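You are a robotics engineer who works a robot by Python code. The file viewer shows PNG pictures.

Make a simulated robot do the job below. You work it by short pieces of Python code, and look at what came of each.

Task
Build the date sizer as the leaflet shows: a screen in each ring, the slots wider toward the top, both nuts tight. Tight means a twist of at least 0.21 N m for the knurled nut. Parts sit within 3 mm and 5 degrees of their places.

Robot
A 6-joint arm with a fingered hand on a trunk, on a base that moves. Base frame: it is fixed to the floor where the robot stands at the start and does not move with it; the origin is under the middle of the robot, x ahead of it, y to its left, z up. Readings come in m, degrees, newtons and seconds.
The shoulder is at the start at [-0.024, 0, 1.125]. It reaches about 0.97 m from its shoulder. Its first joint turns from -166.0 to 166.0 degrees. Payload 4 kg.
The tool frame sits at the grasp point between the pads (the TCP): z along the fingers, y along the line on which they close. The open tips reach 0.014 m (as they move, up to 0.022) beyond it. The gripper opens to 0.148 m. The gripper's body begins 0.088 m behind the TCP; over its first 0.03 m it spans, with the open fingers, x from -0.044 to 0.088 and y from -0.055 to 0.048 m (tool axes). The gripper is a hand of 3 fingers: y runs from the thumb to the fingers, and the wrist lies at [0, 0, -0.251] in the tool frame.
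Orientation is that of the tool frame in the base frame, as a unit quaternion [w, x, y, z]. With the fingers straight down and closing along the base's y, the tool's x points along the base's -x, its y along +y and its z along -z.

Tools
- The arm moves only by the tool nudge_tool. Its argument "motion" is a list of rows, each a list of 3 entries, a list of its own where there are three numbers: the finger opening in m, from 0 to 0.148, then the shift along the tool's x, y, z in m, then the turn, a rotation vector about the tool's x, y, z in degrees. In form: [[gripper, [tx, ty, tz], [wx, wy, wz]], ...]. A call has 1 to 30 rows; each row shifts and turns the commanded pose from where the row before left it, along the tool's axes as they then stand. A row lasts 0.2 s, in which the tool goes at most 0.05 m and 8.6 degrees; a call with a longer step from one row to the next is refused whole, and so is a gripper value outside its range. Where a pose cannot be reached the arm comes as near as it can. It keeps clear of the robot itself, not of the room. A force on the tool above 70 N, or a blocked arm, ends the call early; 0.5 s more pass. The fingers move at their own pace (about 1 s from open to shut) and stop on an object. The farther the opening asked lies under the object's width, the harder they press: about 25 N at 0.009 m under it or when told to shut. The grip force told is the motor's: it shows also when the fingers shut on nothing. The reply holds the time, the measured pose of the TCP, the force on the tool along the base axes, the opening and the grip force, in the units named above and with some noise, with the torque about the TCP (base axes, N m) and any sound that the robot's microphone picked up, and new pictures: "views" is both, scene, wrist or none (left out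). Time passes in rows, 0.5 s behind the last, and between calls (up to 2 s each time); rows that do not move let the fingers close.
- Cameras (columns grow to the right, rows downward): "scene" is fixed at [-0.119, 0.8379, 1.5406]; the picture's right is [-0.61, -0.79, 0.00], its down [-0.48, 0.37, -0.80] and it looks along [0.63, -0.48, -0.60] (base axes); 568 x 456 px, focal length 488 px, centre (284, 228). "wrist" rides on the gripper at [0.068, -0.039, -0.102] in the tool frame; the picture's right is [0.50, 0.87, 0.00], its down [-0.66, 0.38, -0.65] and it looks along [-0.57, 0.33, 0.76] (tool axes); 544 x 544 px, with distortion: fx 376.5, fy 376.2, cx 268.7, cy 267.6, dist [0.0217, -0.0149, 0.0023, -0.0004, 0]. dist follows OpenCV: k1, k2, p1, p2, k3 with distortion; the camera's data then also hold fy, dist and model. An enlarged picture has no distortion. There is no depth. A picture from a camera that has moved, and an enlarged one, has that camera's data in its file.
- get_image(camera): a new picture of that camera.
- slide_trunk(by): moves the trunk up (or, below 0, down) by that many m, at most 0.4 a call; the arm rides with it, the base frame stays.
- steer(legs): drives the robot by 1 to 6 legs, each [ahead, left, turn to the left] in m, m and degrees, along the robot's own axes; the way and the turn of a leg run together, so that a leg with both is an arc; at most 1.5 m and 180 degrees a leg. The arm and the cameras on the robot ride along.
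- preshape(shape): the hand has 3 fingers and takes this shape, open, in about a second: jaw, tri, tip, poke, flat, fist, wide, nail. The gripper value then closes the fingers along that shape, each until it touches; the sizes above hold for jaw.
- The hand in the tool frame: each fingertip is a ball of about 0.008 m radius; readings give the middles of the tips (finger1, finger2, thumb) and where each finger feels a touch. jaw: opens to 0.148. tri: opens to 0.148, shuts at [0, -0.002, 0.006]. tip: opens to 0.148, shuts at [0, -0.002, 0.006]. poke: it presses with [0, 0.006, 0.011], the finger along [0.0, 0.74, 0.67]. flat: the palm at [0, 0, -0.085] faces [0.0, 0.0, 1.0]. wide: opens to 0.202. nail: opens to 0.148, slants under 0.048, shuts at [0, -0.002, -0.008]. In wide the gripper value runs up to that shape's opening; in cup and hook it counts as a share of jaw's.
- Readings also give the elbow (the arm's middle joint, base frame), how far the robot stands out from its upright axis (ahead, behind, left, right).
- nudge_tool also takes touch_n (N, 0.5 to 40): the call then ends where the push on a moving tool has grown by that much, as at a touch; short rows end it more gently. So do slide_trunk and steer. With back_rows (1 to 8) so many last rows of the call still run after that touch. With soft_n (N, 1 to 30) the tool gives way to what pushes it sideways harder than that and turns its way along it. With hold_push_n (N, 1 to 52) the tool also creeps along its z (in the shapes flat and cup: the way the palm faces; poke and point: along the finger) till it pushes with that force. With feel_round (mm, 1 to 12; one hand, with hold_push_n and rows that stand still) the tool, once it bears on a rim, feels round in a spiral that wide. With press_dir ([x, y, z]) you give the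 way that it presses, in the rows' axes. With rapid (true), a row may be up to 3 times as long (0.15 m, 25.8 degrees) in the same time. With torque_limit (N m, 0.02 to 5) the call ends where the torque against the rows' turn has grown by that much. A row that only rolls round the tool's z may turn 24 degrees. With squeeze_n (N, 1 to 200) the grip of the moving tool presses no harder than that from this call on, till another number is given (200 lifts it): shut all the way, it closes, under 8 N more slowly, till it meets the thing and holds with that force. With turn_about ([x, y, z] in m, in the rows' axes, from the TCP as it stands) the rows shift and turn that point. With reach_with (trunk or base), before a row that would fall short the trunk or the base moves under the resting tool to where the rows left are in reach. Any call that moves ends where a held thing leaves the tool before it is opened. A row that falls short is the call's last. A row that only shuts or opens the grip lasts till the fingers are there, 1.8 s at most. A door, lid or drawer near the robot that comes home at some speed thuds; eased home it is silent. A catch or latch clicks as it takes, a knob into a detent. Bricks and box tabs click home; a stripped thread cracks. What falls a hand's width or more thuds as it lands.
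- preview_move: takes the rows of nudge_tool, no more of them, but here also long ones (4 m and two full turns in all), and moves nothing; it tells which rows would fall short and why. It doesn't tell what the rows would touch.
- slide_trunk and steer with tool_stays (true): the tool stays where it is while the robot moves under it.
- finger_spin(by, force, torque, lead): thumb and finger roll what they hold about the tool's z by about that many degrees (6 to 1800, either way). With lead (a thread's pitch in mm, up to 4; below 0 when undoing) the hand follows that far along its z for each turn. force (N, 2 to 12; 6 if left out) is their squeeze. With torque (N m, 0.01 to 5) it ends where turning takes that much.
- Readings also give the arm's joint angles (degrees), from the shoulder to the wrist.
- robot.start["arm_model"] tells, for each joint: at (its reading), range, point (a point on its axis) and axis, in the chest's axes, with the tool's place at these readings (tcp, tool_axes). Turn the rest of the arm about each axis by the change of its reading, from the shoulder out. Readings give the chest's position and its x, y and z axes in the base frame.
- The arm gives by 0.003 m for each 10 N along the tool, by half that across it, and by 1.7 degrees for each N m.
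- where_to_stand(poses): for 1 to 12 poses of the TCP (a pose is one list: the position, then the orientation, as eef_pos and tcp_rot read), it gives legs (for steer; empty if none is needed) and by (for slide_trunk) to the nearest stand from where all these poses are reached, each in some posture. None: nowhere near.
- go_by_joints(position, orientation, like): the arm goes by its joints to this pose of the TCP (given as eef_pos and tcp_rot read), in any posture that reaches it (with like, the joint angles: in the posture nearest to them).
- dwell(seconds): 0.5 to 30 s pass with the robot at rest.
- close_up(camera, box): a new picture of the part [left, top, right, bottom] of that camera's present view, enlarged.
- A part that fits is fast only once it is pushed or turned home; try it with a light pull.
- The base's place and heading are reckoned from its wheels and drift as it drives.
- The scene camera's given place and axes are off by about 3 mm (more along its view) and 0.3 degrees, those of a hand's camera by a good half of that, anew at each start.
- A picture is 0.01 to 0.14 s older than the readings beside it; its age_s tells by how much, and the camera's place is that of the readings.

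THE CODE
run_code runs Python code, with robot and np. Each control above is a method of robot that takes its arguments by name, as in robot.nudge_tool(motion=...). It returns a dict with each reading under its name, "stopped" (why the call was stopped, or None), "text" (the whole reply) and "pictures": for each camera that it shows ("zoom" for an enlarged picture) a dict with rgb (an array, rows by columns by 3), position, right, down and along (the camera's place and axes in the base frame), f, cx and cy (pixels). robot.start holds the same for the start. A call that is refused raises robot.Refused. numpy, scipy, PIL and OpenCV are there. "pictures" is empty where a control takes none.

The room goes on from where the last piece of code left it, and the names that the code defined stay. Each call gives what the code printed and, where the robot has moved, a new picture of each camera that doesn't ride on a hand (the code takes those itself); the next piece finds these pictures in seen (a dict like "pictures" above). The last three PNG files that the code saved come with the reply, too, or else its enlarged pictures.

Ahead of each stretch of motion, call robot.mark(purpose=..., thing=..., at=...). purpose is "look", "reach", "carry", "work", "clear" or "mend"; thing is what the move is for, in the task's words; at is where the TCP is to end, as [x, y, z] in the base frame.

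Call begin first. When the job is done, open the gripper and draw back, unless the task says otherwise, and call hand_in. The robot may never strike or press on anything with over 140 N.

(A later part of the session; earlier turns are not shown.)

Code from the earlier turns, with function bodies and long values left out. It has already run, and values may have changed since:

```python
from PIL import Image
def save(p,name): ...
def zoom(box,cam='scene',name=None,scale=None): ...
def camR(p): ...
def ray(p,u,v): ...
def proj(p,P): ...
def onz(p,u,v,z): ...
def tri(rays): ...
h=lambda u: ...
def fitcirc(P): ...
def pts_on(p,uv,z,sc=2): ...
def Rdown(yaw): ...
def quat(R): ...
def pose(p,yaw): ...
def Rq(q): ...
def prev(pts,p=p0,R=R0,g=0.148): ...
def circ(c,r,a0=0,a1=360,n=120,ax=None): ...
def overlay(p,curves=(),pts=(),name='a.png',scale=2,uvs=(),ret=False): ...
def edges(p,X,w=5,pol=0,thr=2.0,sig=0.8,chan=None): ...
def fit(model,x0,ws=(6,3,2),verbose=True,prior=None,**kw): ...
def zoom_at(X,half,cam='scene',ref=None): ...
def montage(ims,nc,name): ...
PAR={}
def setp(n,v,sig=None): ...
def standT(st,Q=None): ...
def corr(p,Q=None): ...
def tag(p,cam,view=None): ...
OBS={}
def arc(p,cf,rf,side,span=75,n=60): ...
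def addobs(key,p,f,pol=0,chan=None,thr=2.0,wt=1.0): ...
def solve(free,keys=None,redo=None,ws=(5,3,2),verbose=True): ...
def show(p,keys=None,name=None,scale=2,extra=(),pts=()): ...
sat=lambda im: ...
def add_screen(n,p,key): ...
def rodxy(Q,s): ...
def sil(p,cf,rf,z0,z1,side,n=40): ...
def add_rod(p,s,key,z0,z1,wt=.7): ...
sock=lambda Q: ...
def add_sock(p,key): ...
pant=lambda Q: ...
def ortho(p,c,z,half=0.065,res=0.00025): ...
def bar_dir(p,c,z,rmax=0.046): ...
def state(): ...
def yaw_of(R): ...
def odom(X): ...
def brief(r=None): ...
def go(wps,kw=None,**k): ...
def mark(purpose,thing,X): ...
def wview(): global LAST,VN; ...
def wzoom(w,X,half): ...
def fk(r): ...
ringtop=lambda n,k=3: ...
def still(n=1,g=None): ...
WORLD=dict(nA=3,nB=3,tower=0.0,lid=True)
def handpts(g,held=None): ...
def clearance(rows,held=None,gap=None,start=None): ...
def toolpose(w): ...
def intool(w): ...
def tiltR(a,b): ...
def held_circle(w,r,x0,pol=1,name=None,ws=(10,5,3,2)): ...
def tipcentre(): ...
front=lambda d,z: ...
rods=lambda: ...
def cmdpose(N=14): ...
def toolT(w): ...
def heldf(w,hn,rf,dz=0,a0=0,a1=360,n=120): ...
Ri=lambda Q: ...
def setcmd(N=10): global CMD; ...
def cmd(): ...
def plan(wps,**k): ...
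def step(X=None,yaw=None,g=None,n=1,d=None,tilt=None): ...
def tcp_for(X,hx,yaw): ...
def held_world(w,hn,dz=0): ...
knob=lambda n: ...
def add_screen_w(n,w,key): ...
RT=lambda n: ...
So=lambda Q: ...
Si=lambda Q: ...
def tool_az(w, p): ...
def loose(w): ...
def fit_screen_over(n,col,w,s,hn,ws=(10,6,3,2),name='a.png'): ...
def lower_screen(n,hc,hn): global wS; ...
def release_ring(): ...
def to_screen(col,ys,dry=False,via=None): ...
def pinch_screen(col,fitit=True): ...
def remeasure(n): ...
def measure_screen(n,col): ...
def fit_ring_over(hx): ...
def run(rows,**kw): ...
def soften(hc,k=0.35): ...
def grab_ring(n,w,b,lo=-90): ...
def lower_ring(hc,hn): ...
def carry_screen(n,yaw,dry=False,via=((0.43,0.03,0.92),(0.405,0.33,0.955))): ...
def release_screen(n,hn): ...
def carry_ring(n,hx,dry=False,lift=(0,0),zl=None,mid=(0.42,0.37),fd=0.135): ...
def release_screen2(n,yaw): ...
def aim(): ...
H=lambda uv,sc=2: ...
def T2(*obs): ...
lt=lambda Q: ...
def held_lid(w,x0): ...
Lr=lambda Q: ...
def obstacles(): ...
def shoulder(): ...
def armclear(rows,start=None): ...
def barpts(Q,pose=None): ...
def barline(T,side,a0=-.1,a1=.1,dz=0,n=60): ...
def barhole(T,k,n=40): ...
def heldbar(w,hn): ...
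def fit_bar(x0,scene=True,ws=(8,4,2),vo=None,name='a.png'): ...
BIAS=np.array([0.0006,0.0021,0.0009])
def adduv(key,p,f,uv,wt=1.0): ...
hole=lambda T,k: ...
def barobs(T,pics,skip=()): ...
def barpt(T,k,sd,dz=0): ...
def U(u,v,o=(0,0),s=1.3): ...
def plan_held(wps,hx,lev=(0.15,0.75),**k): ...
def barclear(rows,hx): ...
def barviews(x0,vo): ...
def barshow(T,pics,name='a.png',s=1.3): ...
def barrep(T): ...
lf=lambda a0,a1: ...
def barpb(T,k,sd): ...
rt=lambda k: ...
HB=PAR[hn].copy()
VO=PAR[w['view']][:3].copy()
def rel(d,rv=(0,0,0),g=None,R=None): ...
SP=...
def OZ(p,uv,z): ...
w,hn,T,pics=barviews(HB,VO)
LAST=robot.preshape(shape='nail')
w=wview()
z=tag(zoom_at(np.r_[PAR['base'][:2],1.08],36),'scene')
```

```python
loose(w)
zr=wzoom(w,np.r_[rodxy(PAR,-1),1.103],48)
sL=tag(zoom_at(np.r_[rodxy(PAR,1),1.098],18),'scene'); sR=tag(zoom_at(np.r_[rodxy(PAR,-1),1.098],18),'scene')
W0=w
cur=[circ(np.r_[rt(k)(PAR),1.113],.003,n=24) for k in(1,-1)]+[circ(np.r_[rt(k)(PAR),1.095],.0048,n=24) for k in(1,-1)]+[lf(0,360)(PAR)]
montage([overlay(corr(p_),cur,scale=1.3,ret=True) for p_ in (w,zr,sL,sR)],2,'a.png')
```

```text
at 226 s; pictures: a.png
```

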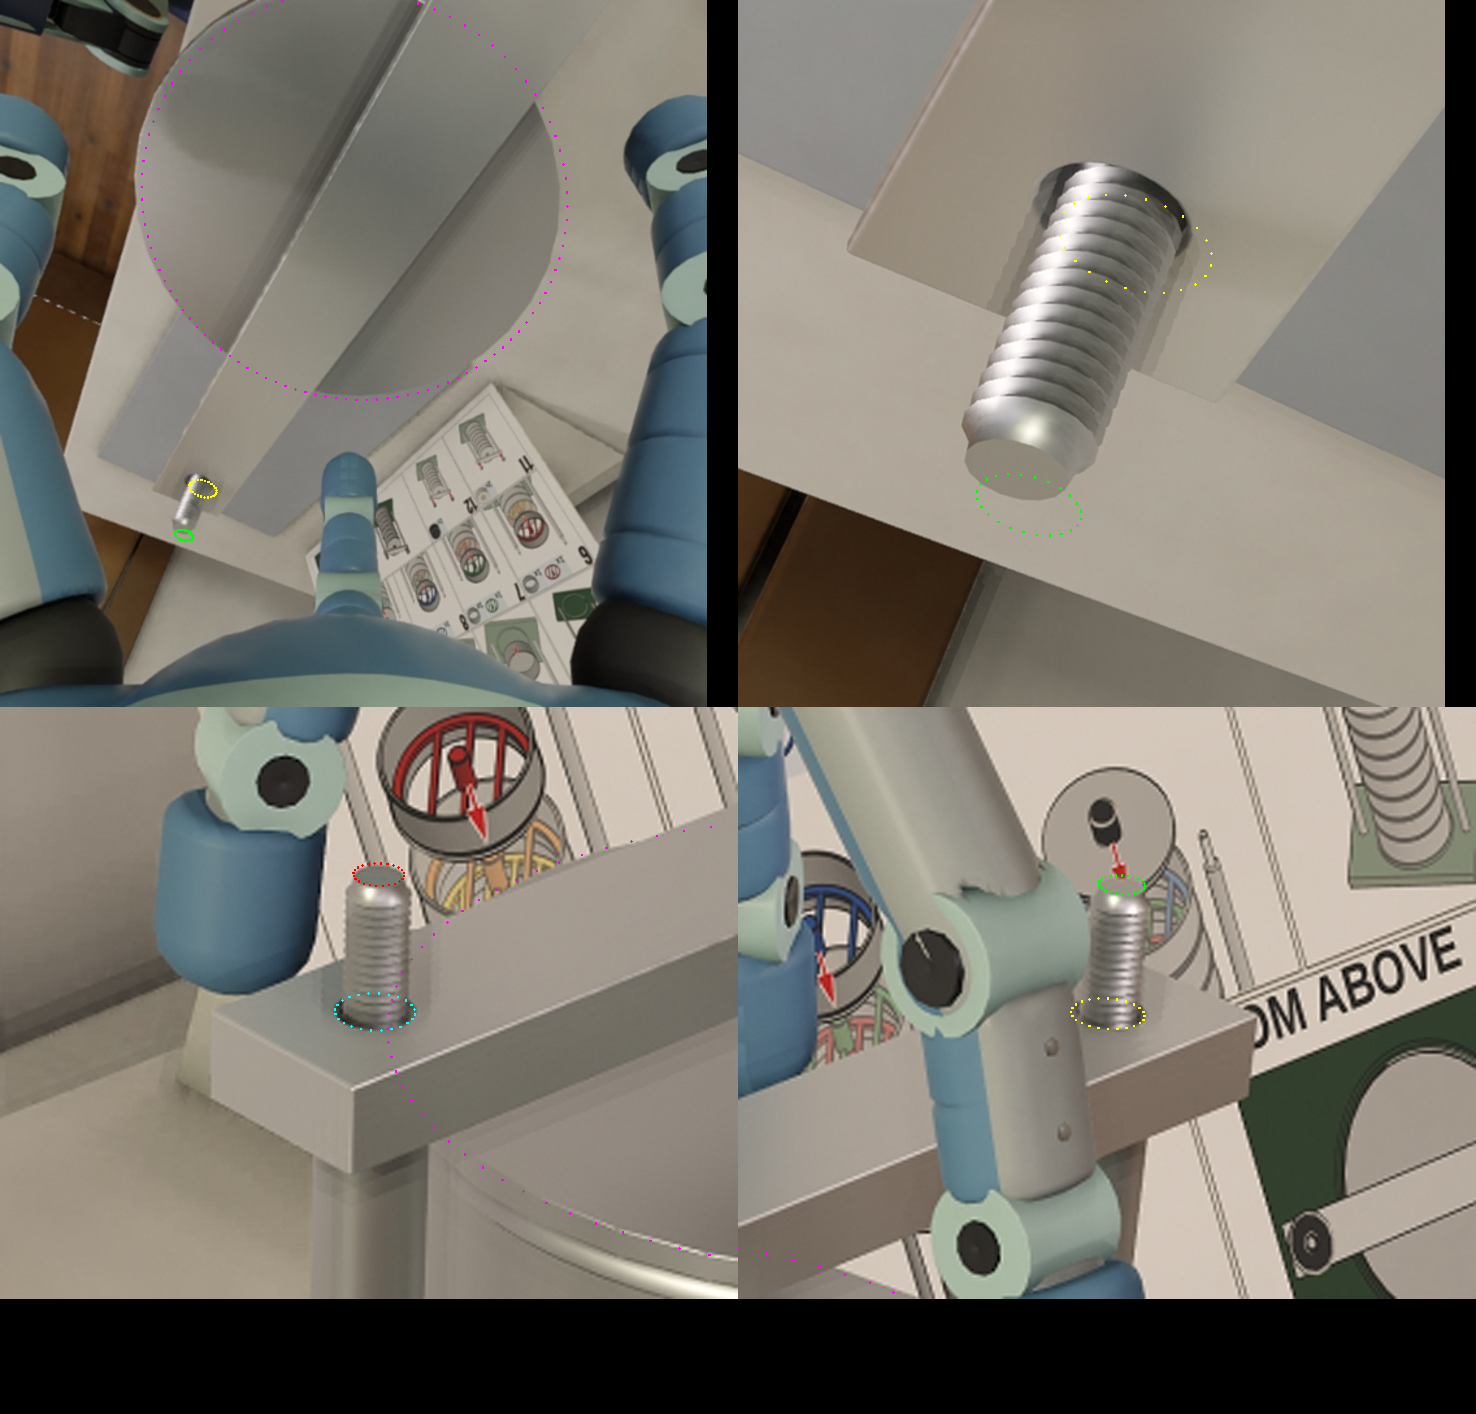

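```python
p,R=cmd()
X=SP['s2']=np.array([0.6551,0.4515,0.8128]); SP['s1']=np.array([0.5301,0.3957,0.8128]); SP['n1']=np.array([0.461,0.4327,0.8228]); SP['n2']=np.array([0.6167,0.4291,0.8228])
YS=-120
tgt=tcp_for(np.r_[X[:2]-BIAS[:2],0.843],[0,-0.002,0],YS)
rows=plan([(np.r_[p[:2],1.165],-87,0.148),((0.62,0.39,1.165),None,0.07),(np.r_[tgt[:2],0.93],YS,0.036),(tgt,YS,0.036)],blend=[0.035,0.09,0.06],vend=0.008)
print(len(rows),clearance(rows),armclear(rows),robot.preview_move(motion=rows)['text'])
for r_ in rows[:6]: print(r_[0],np.round(r_[1],4),np.round(r_[2],1))
```

```text
18 {'rodL': 0.033, 'rodR': 0.032, 'tower': 0.022, 'topbar': 0.023} 0.059 every row is in reach
fingertips at the last pose, as now bent (base frame): [[0.724, 0.487, 0.837], [0.654, 0.365, 0.837], [0.583, 0.488, 0.837]]
0.148 [ 0.0001 -0.0008 -0.0066] [-2.3 -0.2  0. ]
0.148 [ 0.0001 -0.0015 -0.0192] [-2.3 -0.2 -0. ]
0.148 [ 0.005   0.0006 -0.0311] [-2.3 -0.2 -0. ]
0.13204 [ 0.0352  0.0133 -0.0132] [0.  0.  3.1]
0.11614 [0.0408 0.0129 0.    ] [0.  0.  3.1]
0.10018 [0.0414 0.0107 0.0002] [0.  0.  3.1]
at 226 s; pictures: scene
```

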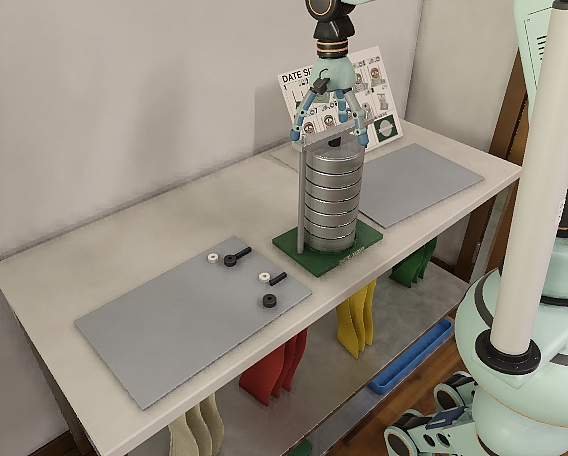

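```python
mark('reach','spacer',np.r_[tgt[:2],0.812])
run(rows); print(LAST['fingertips'])
w=wview(); s=tag(zoom_at(X+[0,0,0.012],24),'scene')
tips=lambda: np.array(LAST['fingertips'])@state()[1].T+state()[0]
zr=wzoom(w,X+[0,0,.008],110)
cur=[circ(X,.0118,n=40),circ(X,.0045,n=20)]
montage([overlay(corr(p_),cur,pts=tips(),scale=1.6,ret=True) for p_ in (w,zr,s)],2,'a.png')
```

```text
t 229.8 tcp [0.6567 0.4465 0.8422] yaw -120.2 tilt [0.04 0.16] F [-0.5, -1.0, 0.0] M [0.01, 0.0, 0.03] gap 0.0347 grip 0.0 stop None
    joints allow a turn about the tool's z of: [100.0, -240.0]
    meas-cmd mm [ 0.4 -1.9 -0.8]
[[0.0231, 0.0133, -0.0079], [-0.0218, 0.013, -0.0077], [0.0, -0.0266, -0.0084]]
at 230 s; pictures: scene, a.png
```

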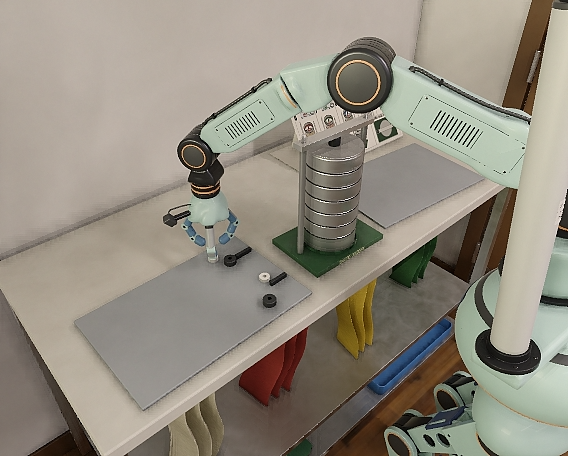

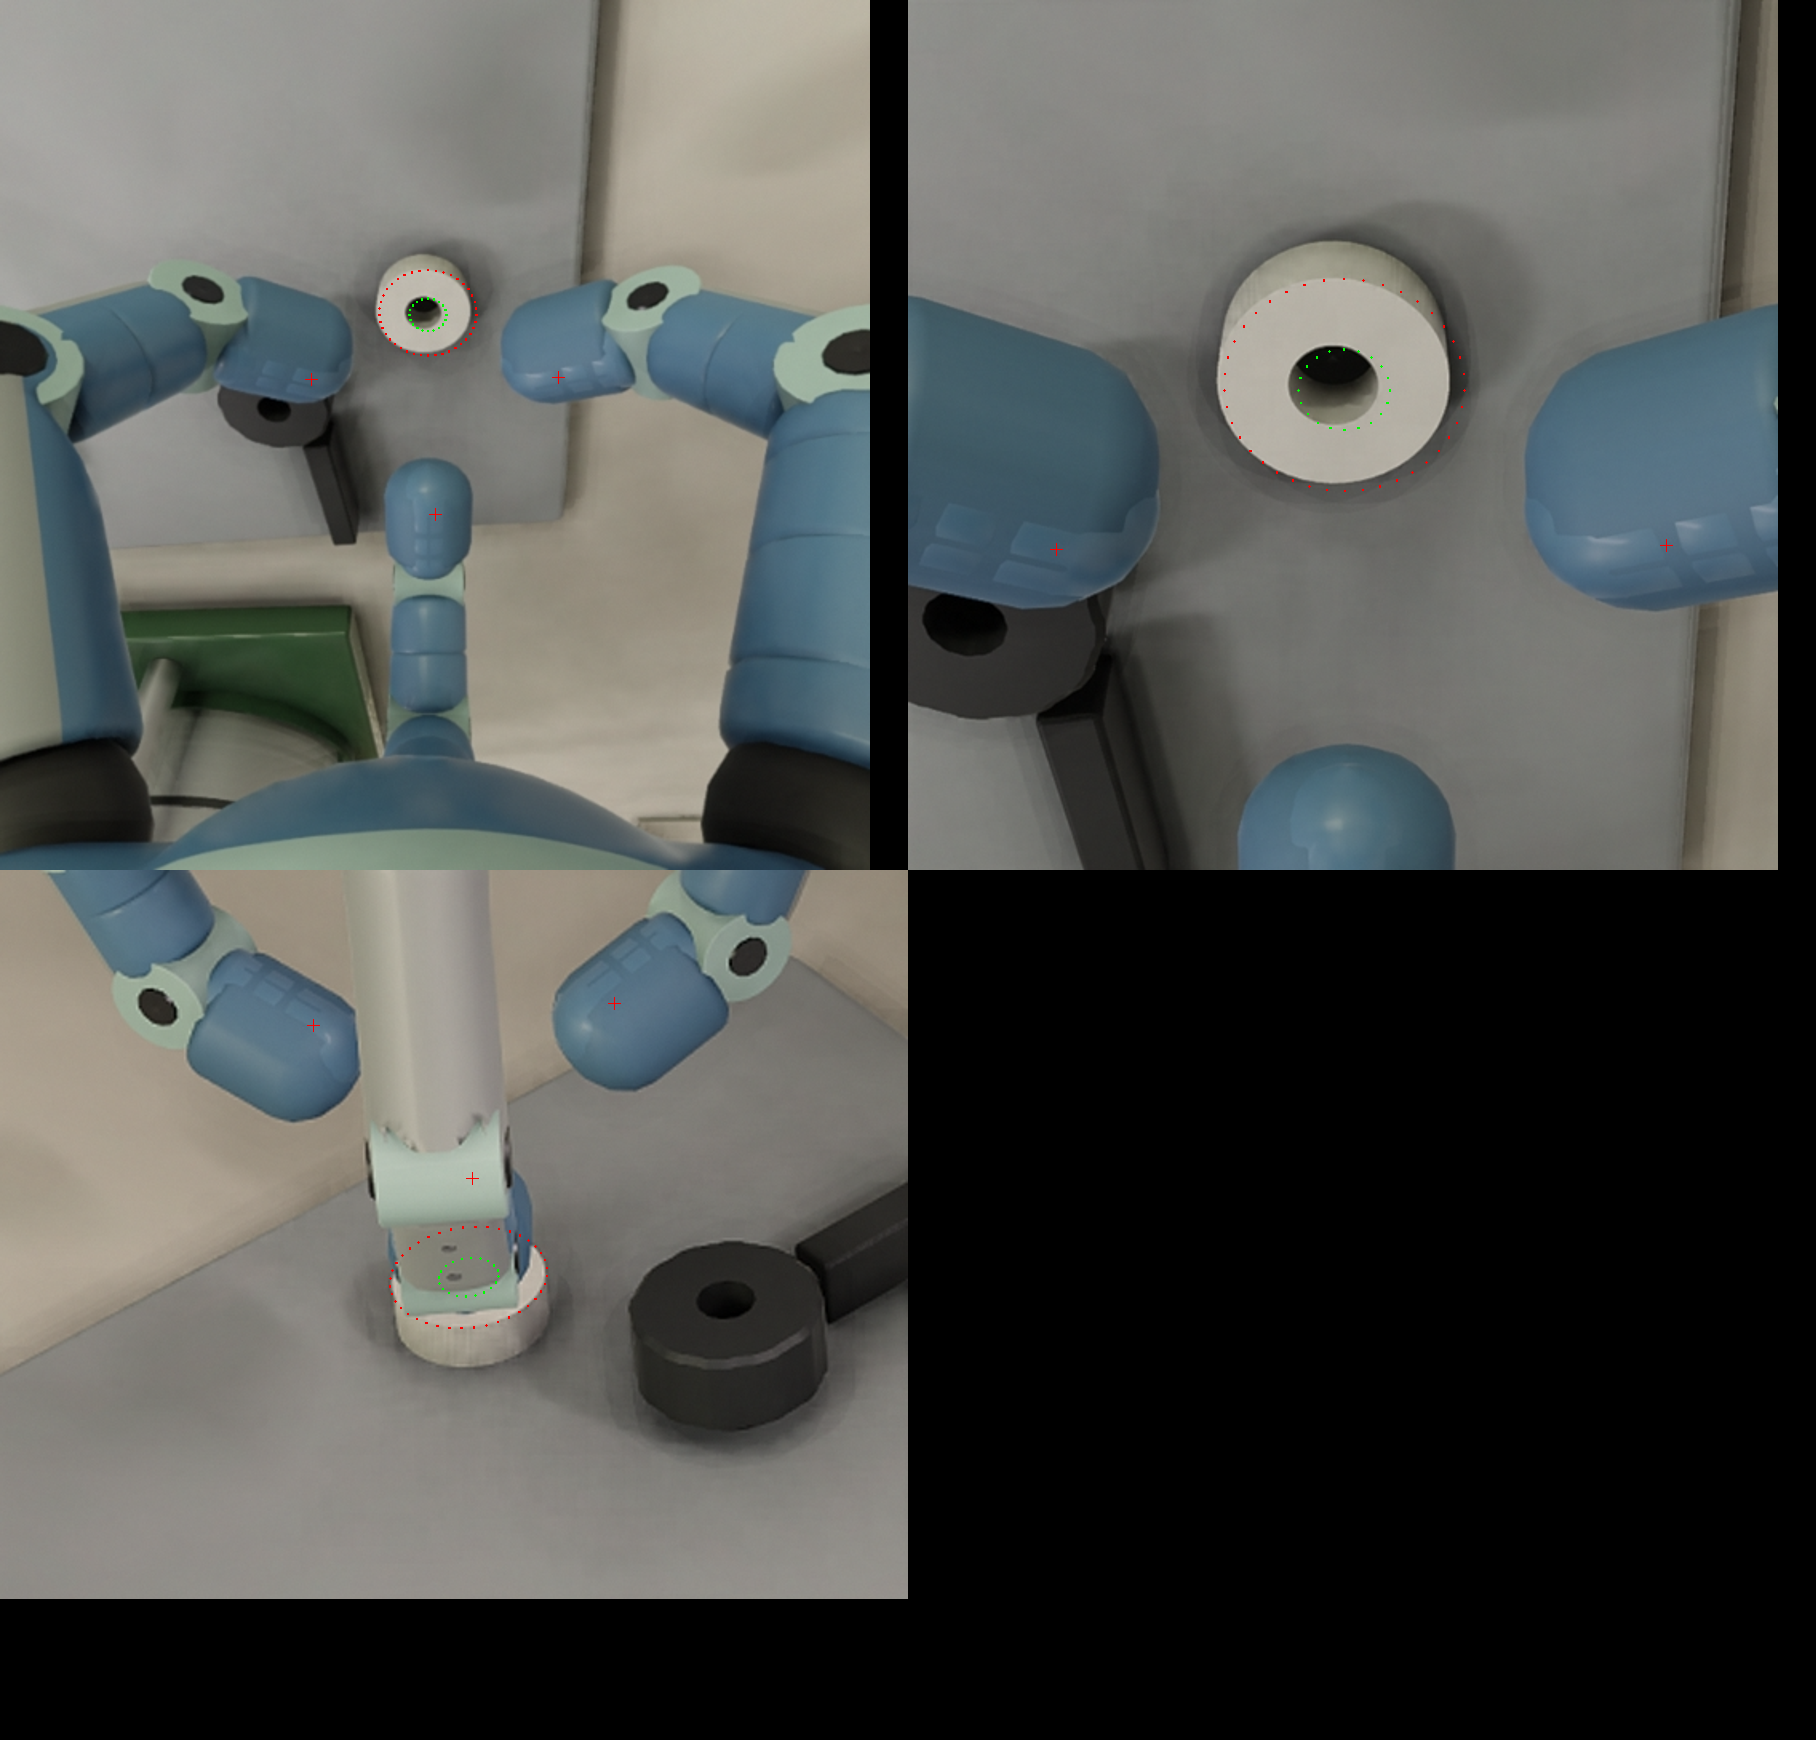

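```python
def fit_disc(zr,x0,ro,ri,zsig=.001,hgt=None,name=None,polo=1,poli=-1,ws=(14,6,3,2),a=None):
    q=intool(zr) if False else zr
    return None
def intoolz(z):  # zoom picture in the tool frame (zoom keeps the camera's axes)
    return intool(z)
q=intool(zr); p,R=toolT(w)(PAR); x0=R.T@(X-p); print(x0)
m=lambda x:[(q,circ(x[:3],x[3],n=120),0),(q,circ(x[:3],x[4],n=50),0)]
overlay(q,[c_[1] for c_ in m(np.r_[x0,.0118,.0045])],name='a.png',scale=1.6)
```

```text
[ 0.0022 -0.0022  0.0288]
at 230 s; pictures: a.png
```

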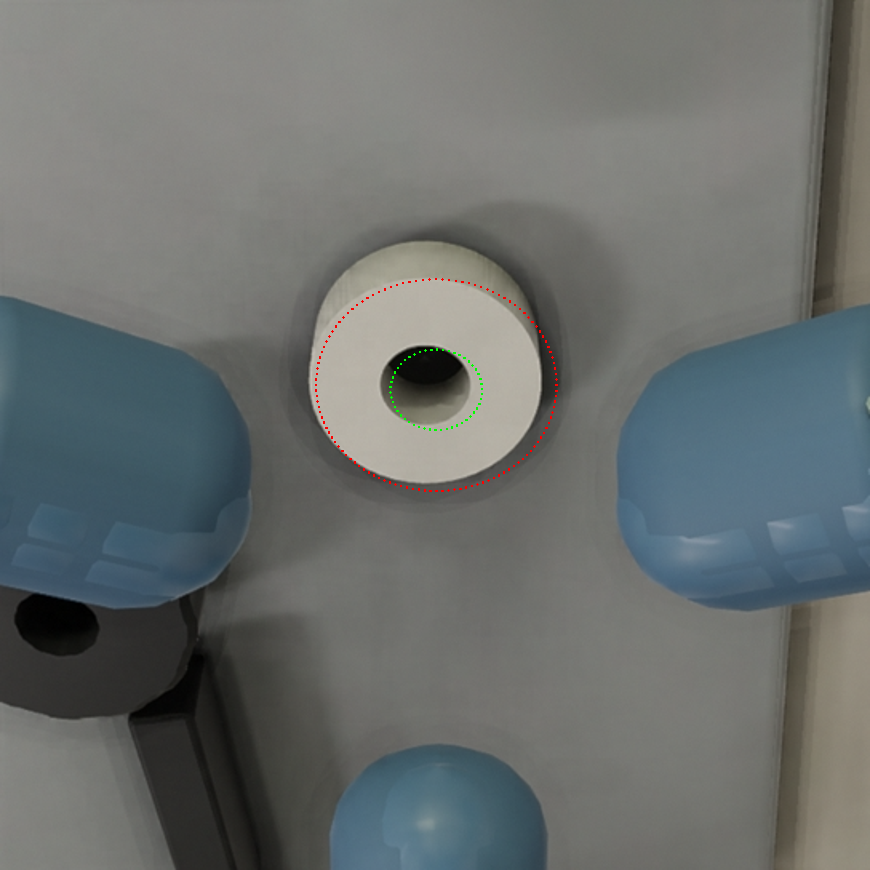

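```python
def seed(q,uv,z):
    o,d=ray(q,*uv); return o+d*(z-o[2])/d[2]
x1=seed(q,U(425,385,s=1.6),0.0295)
x,E=fit(m,np.r_[x1,.0114,.0044],ws=(4,3,2),prior=lambda x:np.array([(x[2]-0.0295)/.0005]))
c,r=tipcentre(); print('tips',c,r)
RS,RH=x[3],x[4]
print('spacer - tips (tool)',x[:2]-c[:2], 'world',R@np.r_[x[:2]-c[:2],0])
overlay(q,[c_[1] for c_ in m(x)]+[circ(x[:3]+[0,0,.008],x[3],n=60)],name='a.png',scale=1.6)
SX=x.copy()
```

```text
fit [ 0.0017 -0.0032  0.0295  0.0114  0.0044] n 168 inl 164 med 0.06
tips [ 0.0007 -0.0004] 0.026218601700972823
spacer - tips (tool) [ 0.001  -0.0028] world [-0.002   0.0023  0.    ]
at 230 s; pictures: a.png
```

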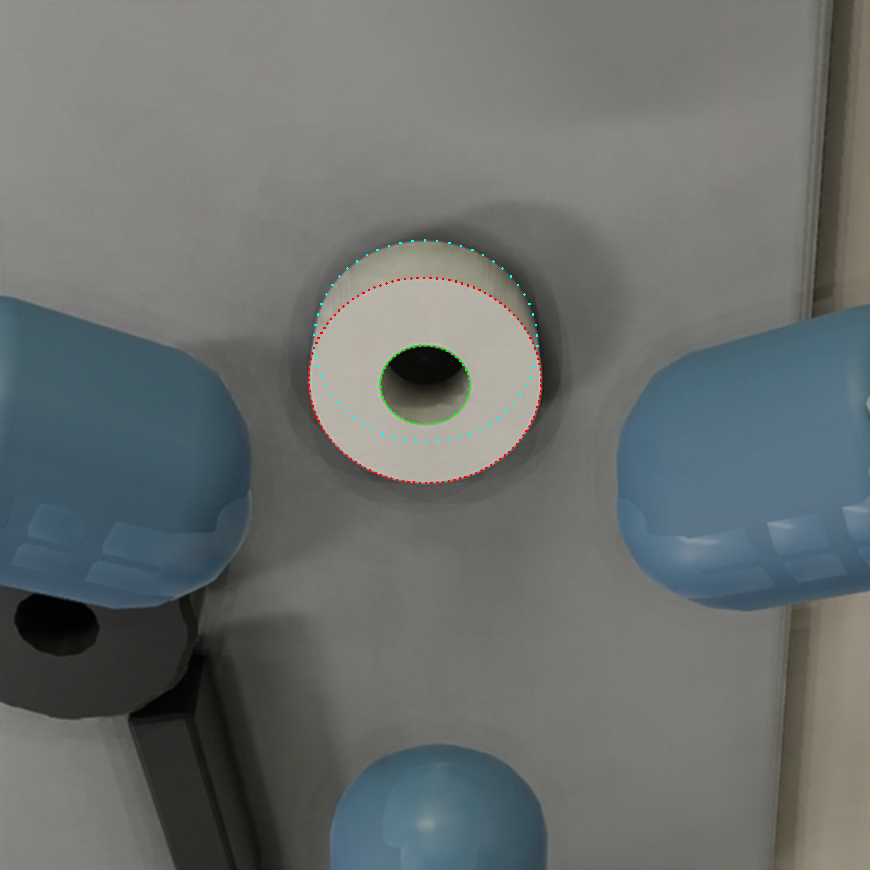

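```python
rows=[rel([-.0009,.0004,-.005]),rel([-.0009,.0003,-.005])]+[rel([0,0,-.005])]*4+[rel([0,0,-.0025])]*4
run(rows,touch_n=3.0); print(LAST['fingertips'])
def tview(x0,half=90):
    w=wview(); p,R=toolT(w)(PAR); zr=wzoom(w,p+R@np.array(x0[:3]),half); return w,zr,intool(zr)
w,zr,q=tview([0,0,-0.004]); p,R=toolT(w)(PAR)
x0=np.r_[0.0005,-0.0015,p[2]-0.8128,RS,RH]
s=tag(zoom_at(X+[0,0,0.004],18),'scene')
montage([overlay(q,[c_[1] for c_ in m(x0)],scale=1.6,ret=True),overlay(corr(s),[],scale=1.6,ret=True)],2,'a.png'); print(x0)
```

```text
t 232.4 tcp [0.655  0.4497 0.8088] yaw -120.2 tilt [ 0.16 -0.04] F [-0.4, -0.3, 0.6] M [-0.01, -0.02, 0.0] gap 0.0354 grip 0.1 stop stopped in row 10: the force on the tool changed by as much as was asked; the commanded pose now lies on the row's line, as far along as the tool got
    touch: [[0.0167, 0.0136, 0.0008], [-0.0169, 0.0127, -0.0001], -]
    joints allow a turn about the tool's z of: [100.0, -240.0]
    stopped in row 10: the force on the tool changed by as much as was asked; the commanded pose now lies on the row's line, as far along as the tool got
    meas-cmd mm [0.9 0.8 1. ]
[[0.0231, 0.0133, -0.0079], [-0.023, 0.0135, -0.0077], [0.0, -0.0266, -0.0084]]
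[ 0.0005 -0.0015 -0.0048  0.0114  0.0044]
at 232 s; pictures: scene, a.png
```

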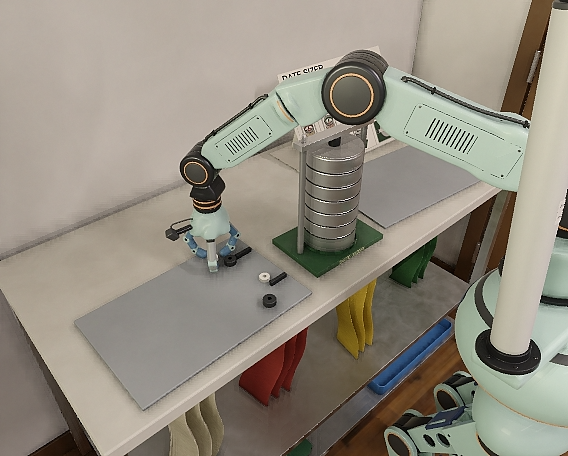

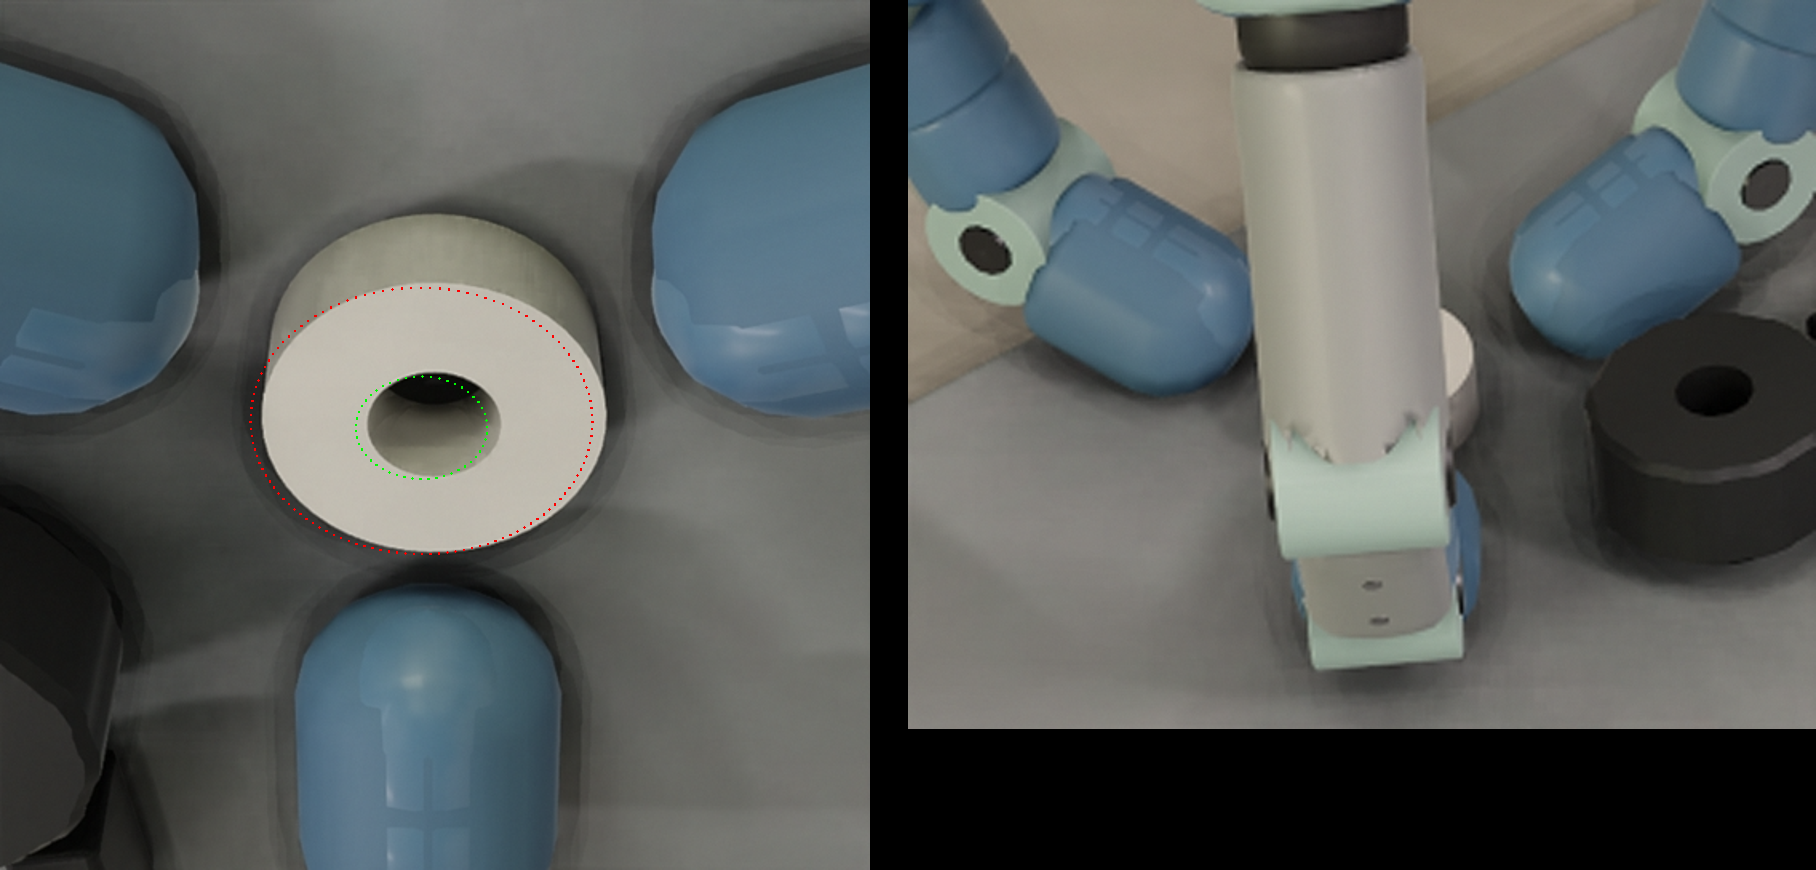

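```python
run(still(3,0.0),squeeze_n=5,hold_push_n=3); print(LAST['fingertips'])
w,zr,q=tview([0,0,-0.004]); p,R=toolT(w)(PAR)
x0=np.r_[0.0005,-0.001,p[2]-0.8128,RS,RH]
s=tag(zoom_at(X+[0,0,0.004],18),'scene')
montage([overlay(q,[c_[1] for c_ in m(x0)],scale=1.6,ret=True),overlay(corr(s),[],scale=1.6,ret=True)],2,'a.png'); print(x0)
```

```text
t 233.9 tcp [0.6543 0.4483 0.8072] yaw -120.2 tilt [ 0.16 -0.04] F [0.6, 0.5, 2.9] M [0.03, -0.03, -0.03] gap 0.02 grip 5.6 stop None
    mean force: [0.03, -0.01, 2.37]
    touch: [[0.0097, 0.0059, -0.007], [-0.0099, 0.0063, -0.0074], [0.0004, -0.013, -0.0069]]
    joints allow a turn about the tool's z of: [100.0, -240.0]
    meas-cmd mm [ 0.  -0.4  0.8]
[[0.0143, 0.0083, -0.0096], [-0.0151, 0.0083, -0.0091], [0.0001, -0.0181, -0.0082]]
[ 0.0005 -0.001  -0.0062  0.0114  0.0044]
at 234 s; pictures: scene, a.png
```

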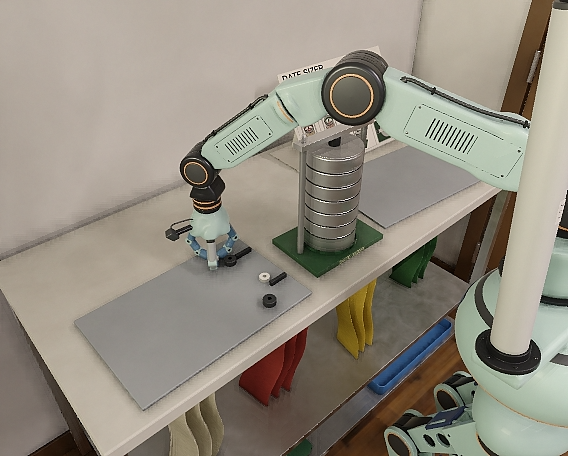

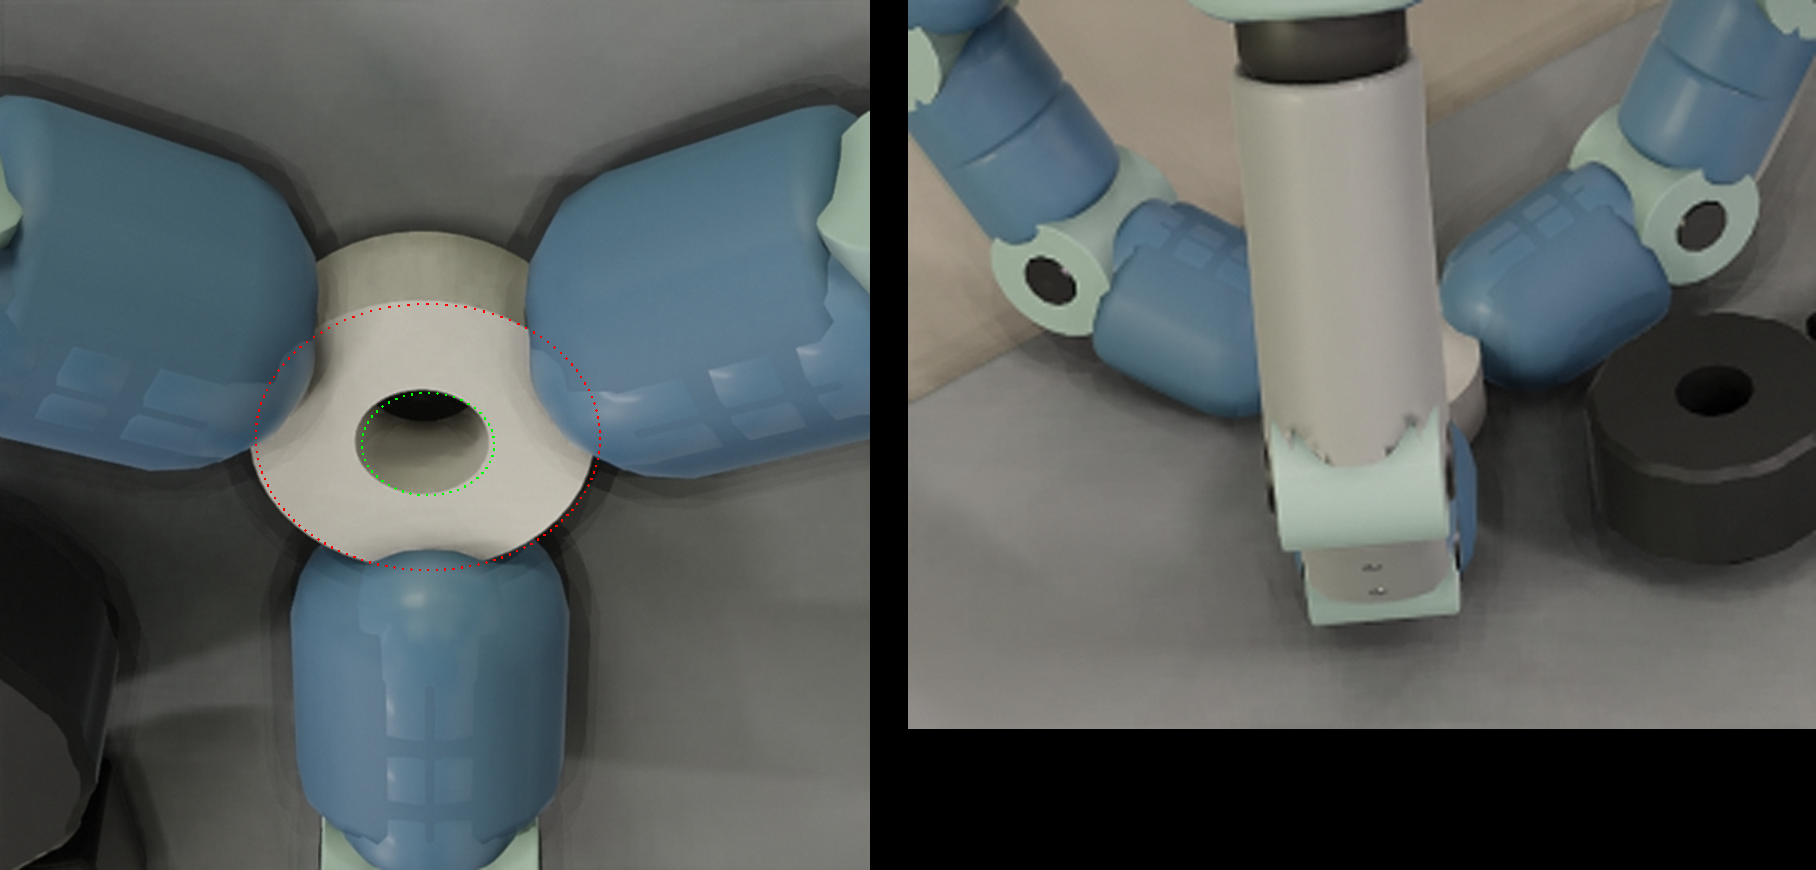

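```python
mark('carry','spacer',np.r_[rodxy(PAR,1),1.099])
run([rel([0,0,.004])]+[rel([0,0,.008])]*3); print(LAST['fingertips'])
def fit_held(x0,ro,ri,arcs=((-60,-0),),name='a.png',half=90,ws=(8,4,2),zs=.002):
    w,zr,q=tview(x0,half)
    def mm(x):
        ax=tiltR(x[3],x[4]); return [(q,circ(x[:3],ri,n=80,ax=ax),0)]+[(q,circ(x[:3],ro,a,b,n=30,ax=ax),0) for a,b in arcs]
    x,E=fit(mm,x0,ws=ws,prior=lambda x:np.r_[(x[2]-x0[2])/zs,x[3:5]/.2]); print('  tilt deg',np.degrees(x[3:5]))
    im=overlay(q,[c_[1] for c_ in mm(x)]+[circ(x[:3]+tiltR(x[3],x[4])[:,2]*.008,ro,n=40,ax=tiltR(x[3],x[4]))],scale=1.6,ret=True)
    return x,w,im
ARC=((-55,-5),(65,115),(185,235))
hs,w,im=fit_held(np.array([0.0003,-0.0014,-0.0062,0,0]),RS,RH,ARC); im.save('a.png')
```

```text
t 235.2 tcp [0.6547 0.4482 0.8344] yaw -120.2 tilt [ 0.16 -0.04] F [-0.3, -0.1, -0.1] M [0.02, -0.03, -0.01] gap 0.0198 grip 5.5 stop None
    touch: [[0.0089, 0.0046, -0.008], [-0.0099, 0.0045, -0.0086], [0.0011, -0.0121, -0.0087]]
    joints allow a turn about the tool's z of: [100.0, -240.0]
    meas-cmd mm [ 0.4 -0.5  0. ]
[[0.0143, 0.0083, -0.0096], [-0.0151, 0.0083, -0.0091], [0.0001, -0.0181, -0.0082]]
fit [ 0.0005 -0.0014 -0.006  -0.012  -0.0107] n 166 inl 166 med 0.17
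  tilt deg [-0.689  -0.6148]
at 235 s; pictures: scene, a.png
```

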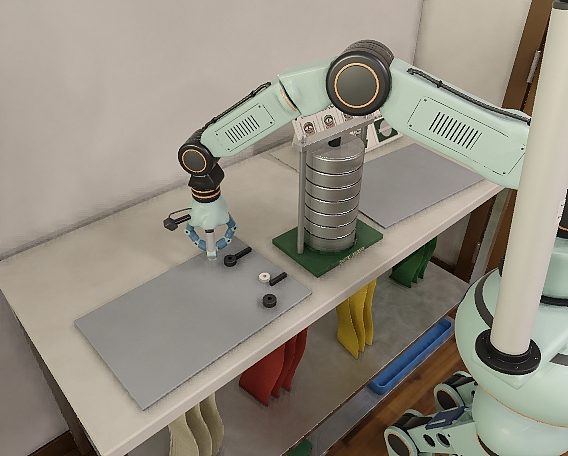

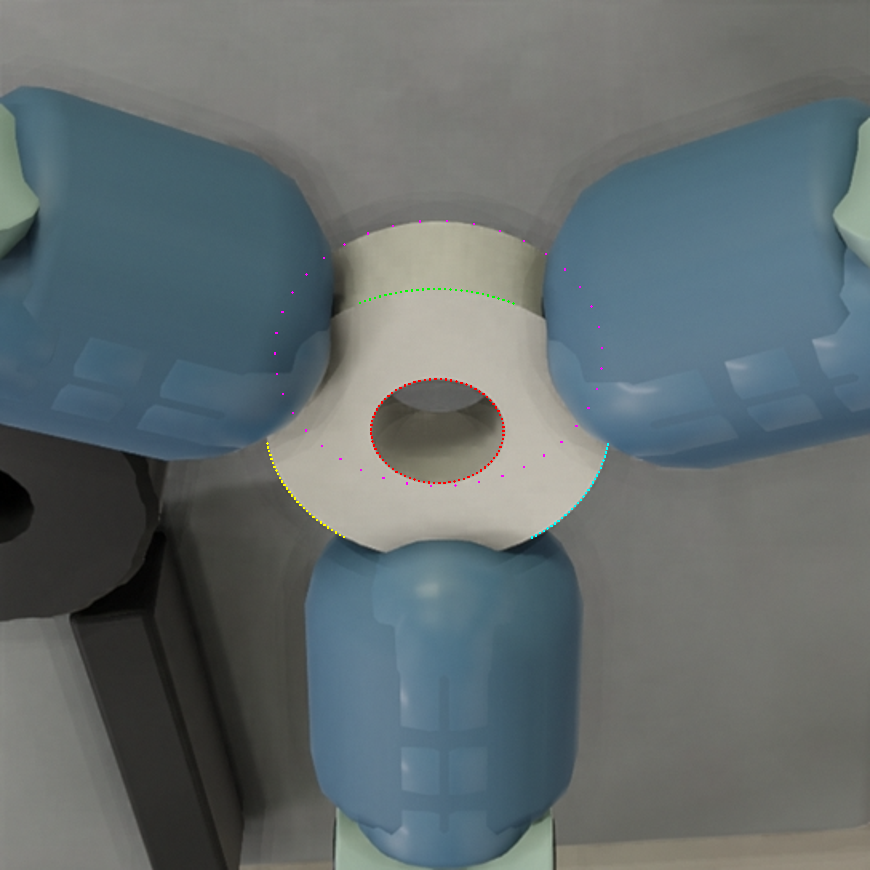

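```python
ROD={1:np.r_[rt(1)(PAR),1.113],-1:np.r_[rt(-1)(PAR),1.113]}
TB=np.array([0.0014,0.0,0.0])
p,R=cmd(); YP=-170
tgt=tcp_for(ROD[1]-TB+[0,0,0.012+0.008],hs,YP)
rows=plan([(p+[-0.01,-0.015,0.12],None,0.0),((0.59,0.365,1.175),None,0.0),(np.r_[tgt[:2],1.172],YP,0.0),(tgt,YP,0.0)],blend=[0.08,0.05,0.025],vend=0.007)
print(len(rows),clearance(rows,held=(.0115,.002),gap=.03),armclear(rows),robot.preview_move(motion=rows)['text'],tgt)
```

```text
16 {'rodL': 0.005, 'topbar': 0.016} 0.059 every row is in reach
fingertips at the last pose, as now bent (base frame): [[0.557, 0.274, 1.136], [0.528, 0.269, 1.136], [0.538, 0.297, 1.136]] [0.5439 0.2808 1.127 ]
at 235 s; pictures: scene
```

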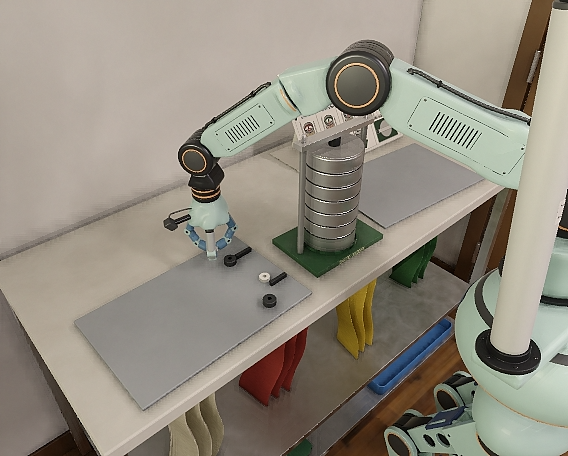

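```python
run(rows); print(LAST['fingertips'])
hs,w,im=fit_held(hs,RS,RH,ARC)
def rodviews(w,k,hs,r,hgt,name='a.png'):
    setp(w['view'],np.r_[TB,0,0,0],[.0015]*3+[.002]*3)
    p,R=toolT(w)(PAR); c=p+R@hs[:3]
    zr=wzoom(w,ROD[k]+[0,0,-0.002],80); s=tag(zoom_at(ROD[k]+[0,0,0.004],18),'scene')
    return zr,s
def rodshow(w,k,hs,r,hgt,zr,s,name='a.png',rh=.0045):
    p,R=toolT(w)(PAR); c=p+R@hs[:3]; ax=R@tiltR(hs[3],hs[4]); e=np.r_[np.cos(PAR['base'][2]),np.sin(PAR['base'][2]),0]; n=np.r_[-e[1],e[0],0]; B=ROD[k]-[0,0,.018]
    cur=[circ(c,r,n=60,ax=ax),circ(c+ax[:,2]*hgt,r,n=60,ax=ax),circ(ROD[k],.003,n=24),circ(B,.0048,n=30),np.concatenate([B+sd*.013*n+e*k*np.linspace(-.04,.015,50)[:,None] for sd in(1,-1)]+[B+e*k*.015+n*np.linspace(-.013,.013,25)[:,None]]),circ(c,rh,n=24,ax=ax)]
    montage([overlay(corr(p_),cur,scale=1.6,ret=True) for p_ in(zr,s)],2,name)
    print('held bottom - rod tip mm',np.round((c+ax[:,2]*hgt-ROD[k])*1000,2))
zr,s=rodviews(w,1,hs,RS,.008); rodshow(w,1,hs,RS,.008,zr,s)
```

```text
t 238.7 tcp [0.5433 0.2809 1.1274] yaw -170.1 tilt [-0.34 -0.03] F [0.9, -0.3, 0.8] M [-0.01, 0.02, -0.02] gap 0.019 grip 5.0 stop None
    touch: [[0.0096, 0.0041, -0.0088], [-0.0089, 0.0049, -0.0093], [0.0006, -0.012, -0.0093]]
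    joints allow a turn about the tool's z of: [60.0, -280.0]
    meas-cmd mm [-0.5  0.1  0.4]
[[0.014, 0.0086, -0.0084], [-0.0151, 0.0083, -0.0091], [0.0001, -0.0181, -0.0082]]
fit [ 0.0007 -0.0015 -0.0058 -0.001  -0.0382] n 169 inl 169 med 0.15
  tilt deg [-0.0545 -2.1894]
held bottom - rod tip mm [ 0.57 -2.   11.83]
at 239 s; pictures: scene, a.png
```

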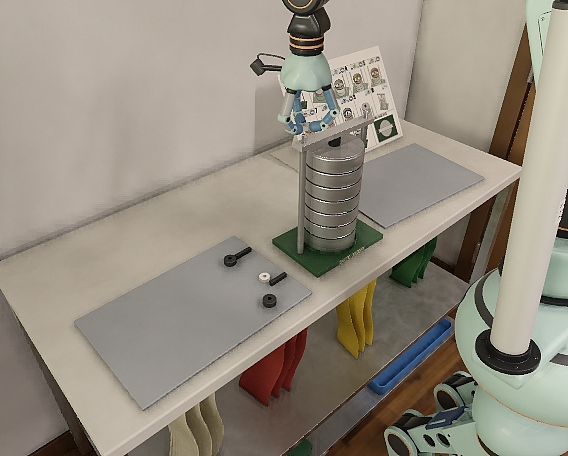

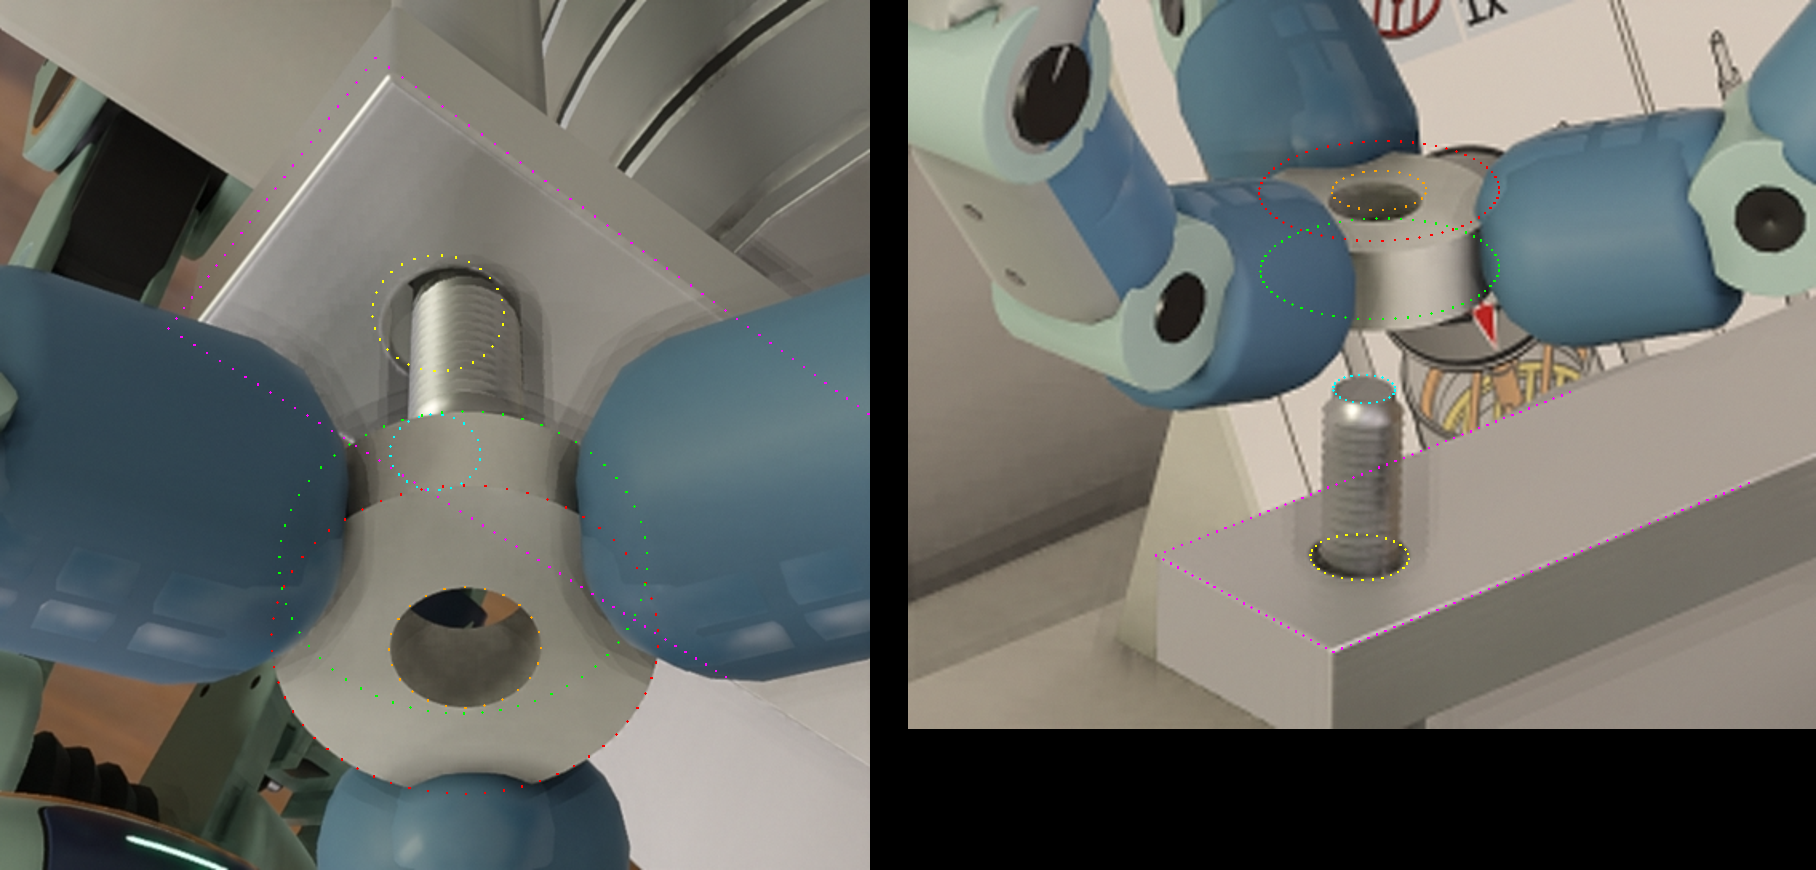

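```python
def align(w,k,hs,hgt,zr,s,rod_uv,hole_uv,rodz=None,sc=1.6):
    """rod_uv: a point on the thread's middle line in the hand close-up; hole_uv: held hole centre in the scene close-up"""
    T=toolT(w); setp('rz',[1.102],[.02] if rodz is None else [.0003]); 
    if rodz is not None: setp('rz',[rodz],[.0003])
    setp('hz',[0.],[.0005]); dcam=hs[:3]-intool(w)['position']; dcam/=dcam[2]
    hw=lambda Q:T(Q)[0]+T(Q)[1]@(hs[:3]+dcam*Q['hz'][0])
    adduv('a1',zr,lambda Q:np.r_[ROD[k][:2],Q['rz'][0]],U(*rod_uv,s=sc)); ks=['a1']
    if hole_uv is not None: adduv('a2',s,hw,U(*hole_uv,o=(908 if sc==1.6 else 0,0),s=sc)); ks.append('a2')
    solve([w['view'],'rz','hz'],keys=ks,ws=(2,),verbose=False); print('view mm',np.round(PAR[w['view']][:3]*1000,2),'rz',PAR['rz'],'hz',PAR['hz'])
    for k_ in ks: OBS.pop(k_)
    p,R=T(PAR); ax=R@tiltR(hs[3],hs[4]); return hw(PAR)+ax[:,2]*hgt-ROD[k]
off=align(w,1,hs,.008,zr,s,(465.5,350),(1375,200)); print(off*1000); rodshow(w,1,hs,RS,.008,zr,s)
```

```text
view mm [ 0.21  1.49 -0.07] rz [1.0998] hz [0.]
[-0.6737 -0.4624 11.7519]
held bottom - rod tip mm [-0.67 -0.46 11.76]
at 239 s; pictures: a.png
```

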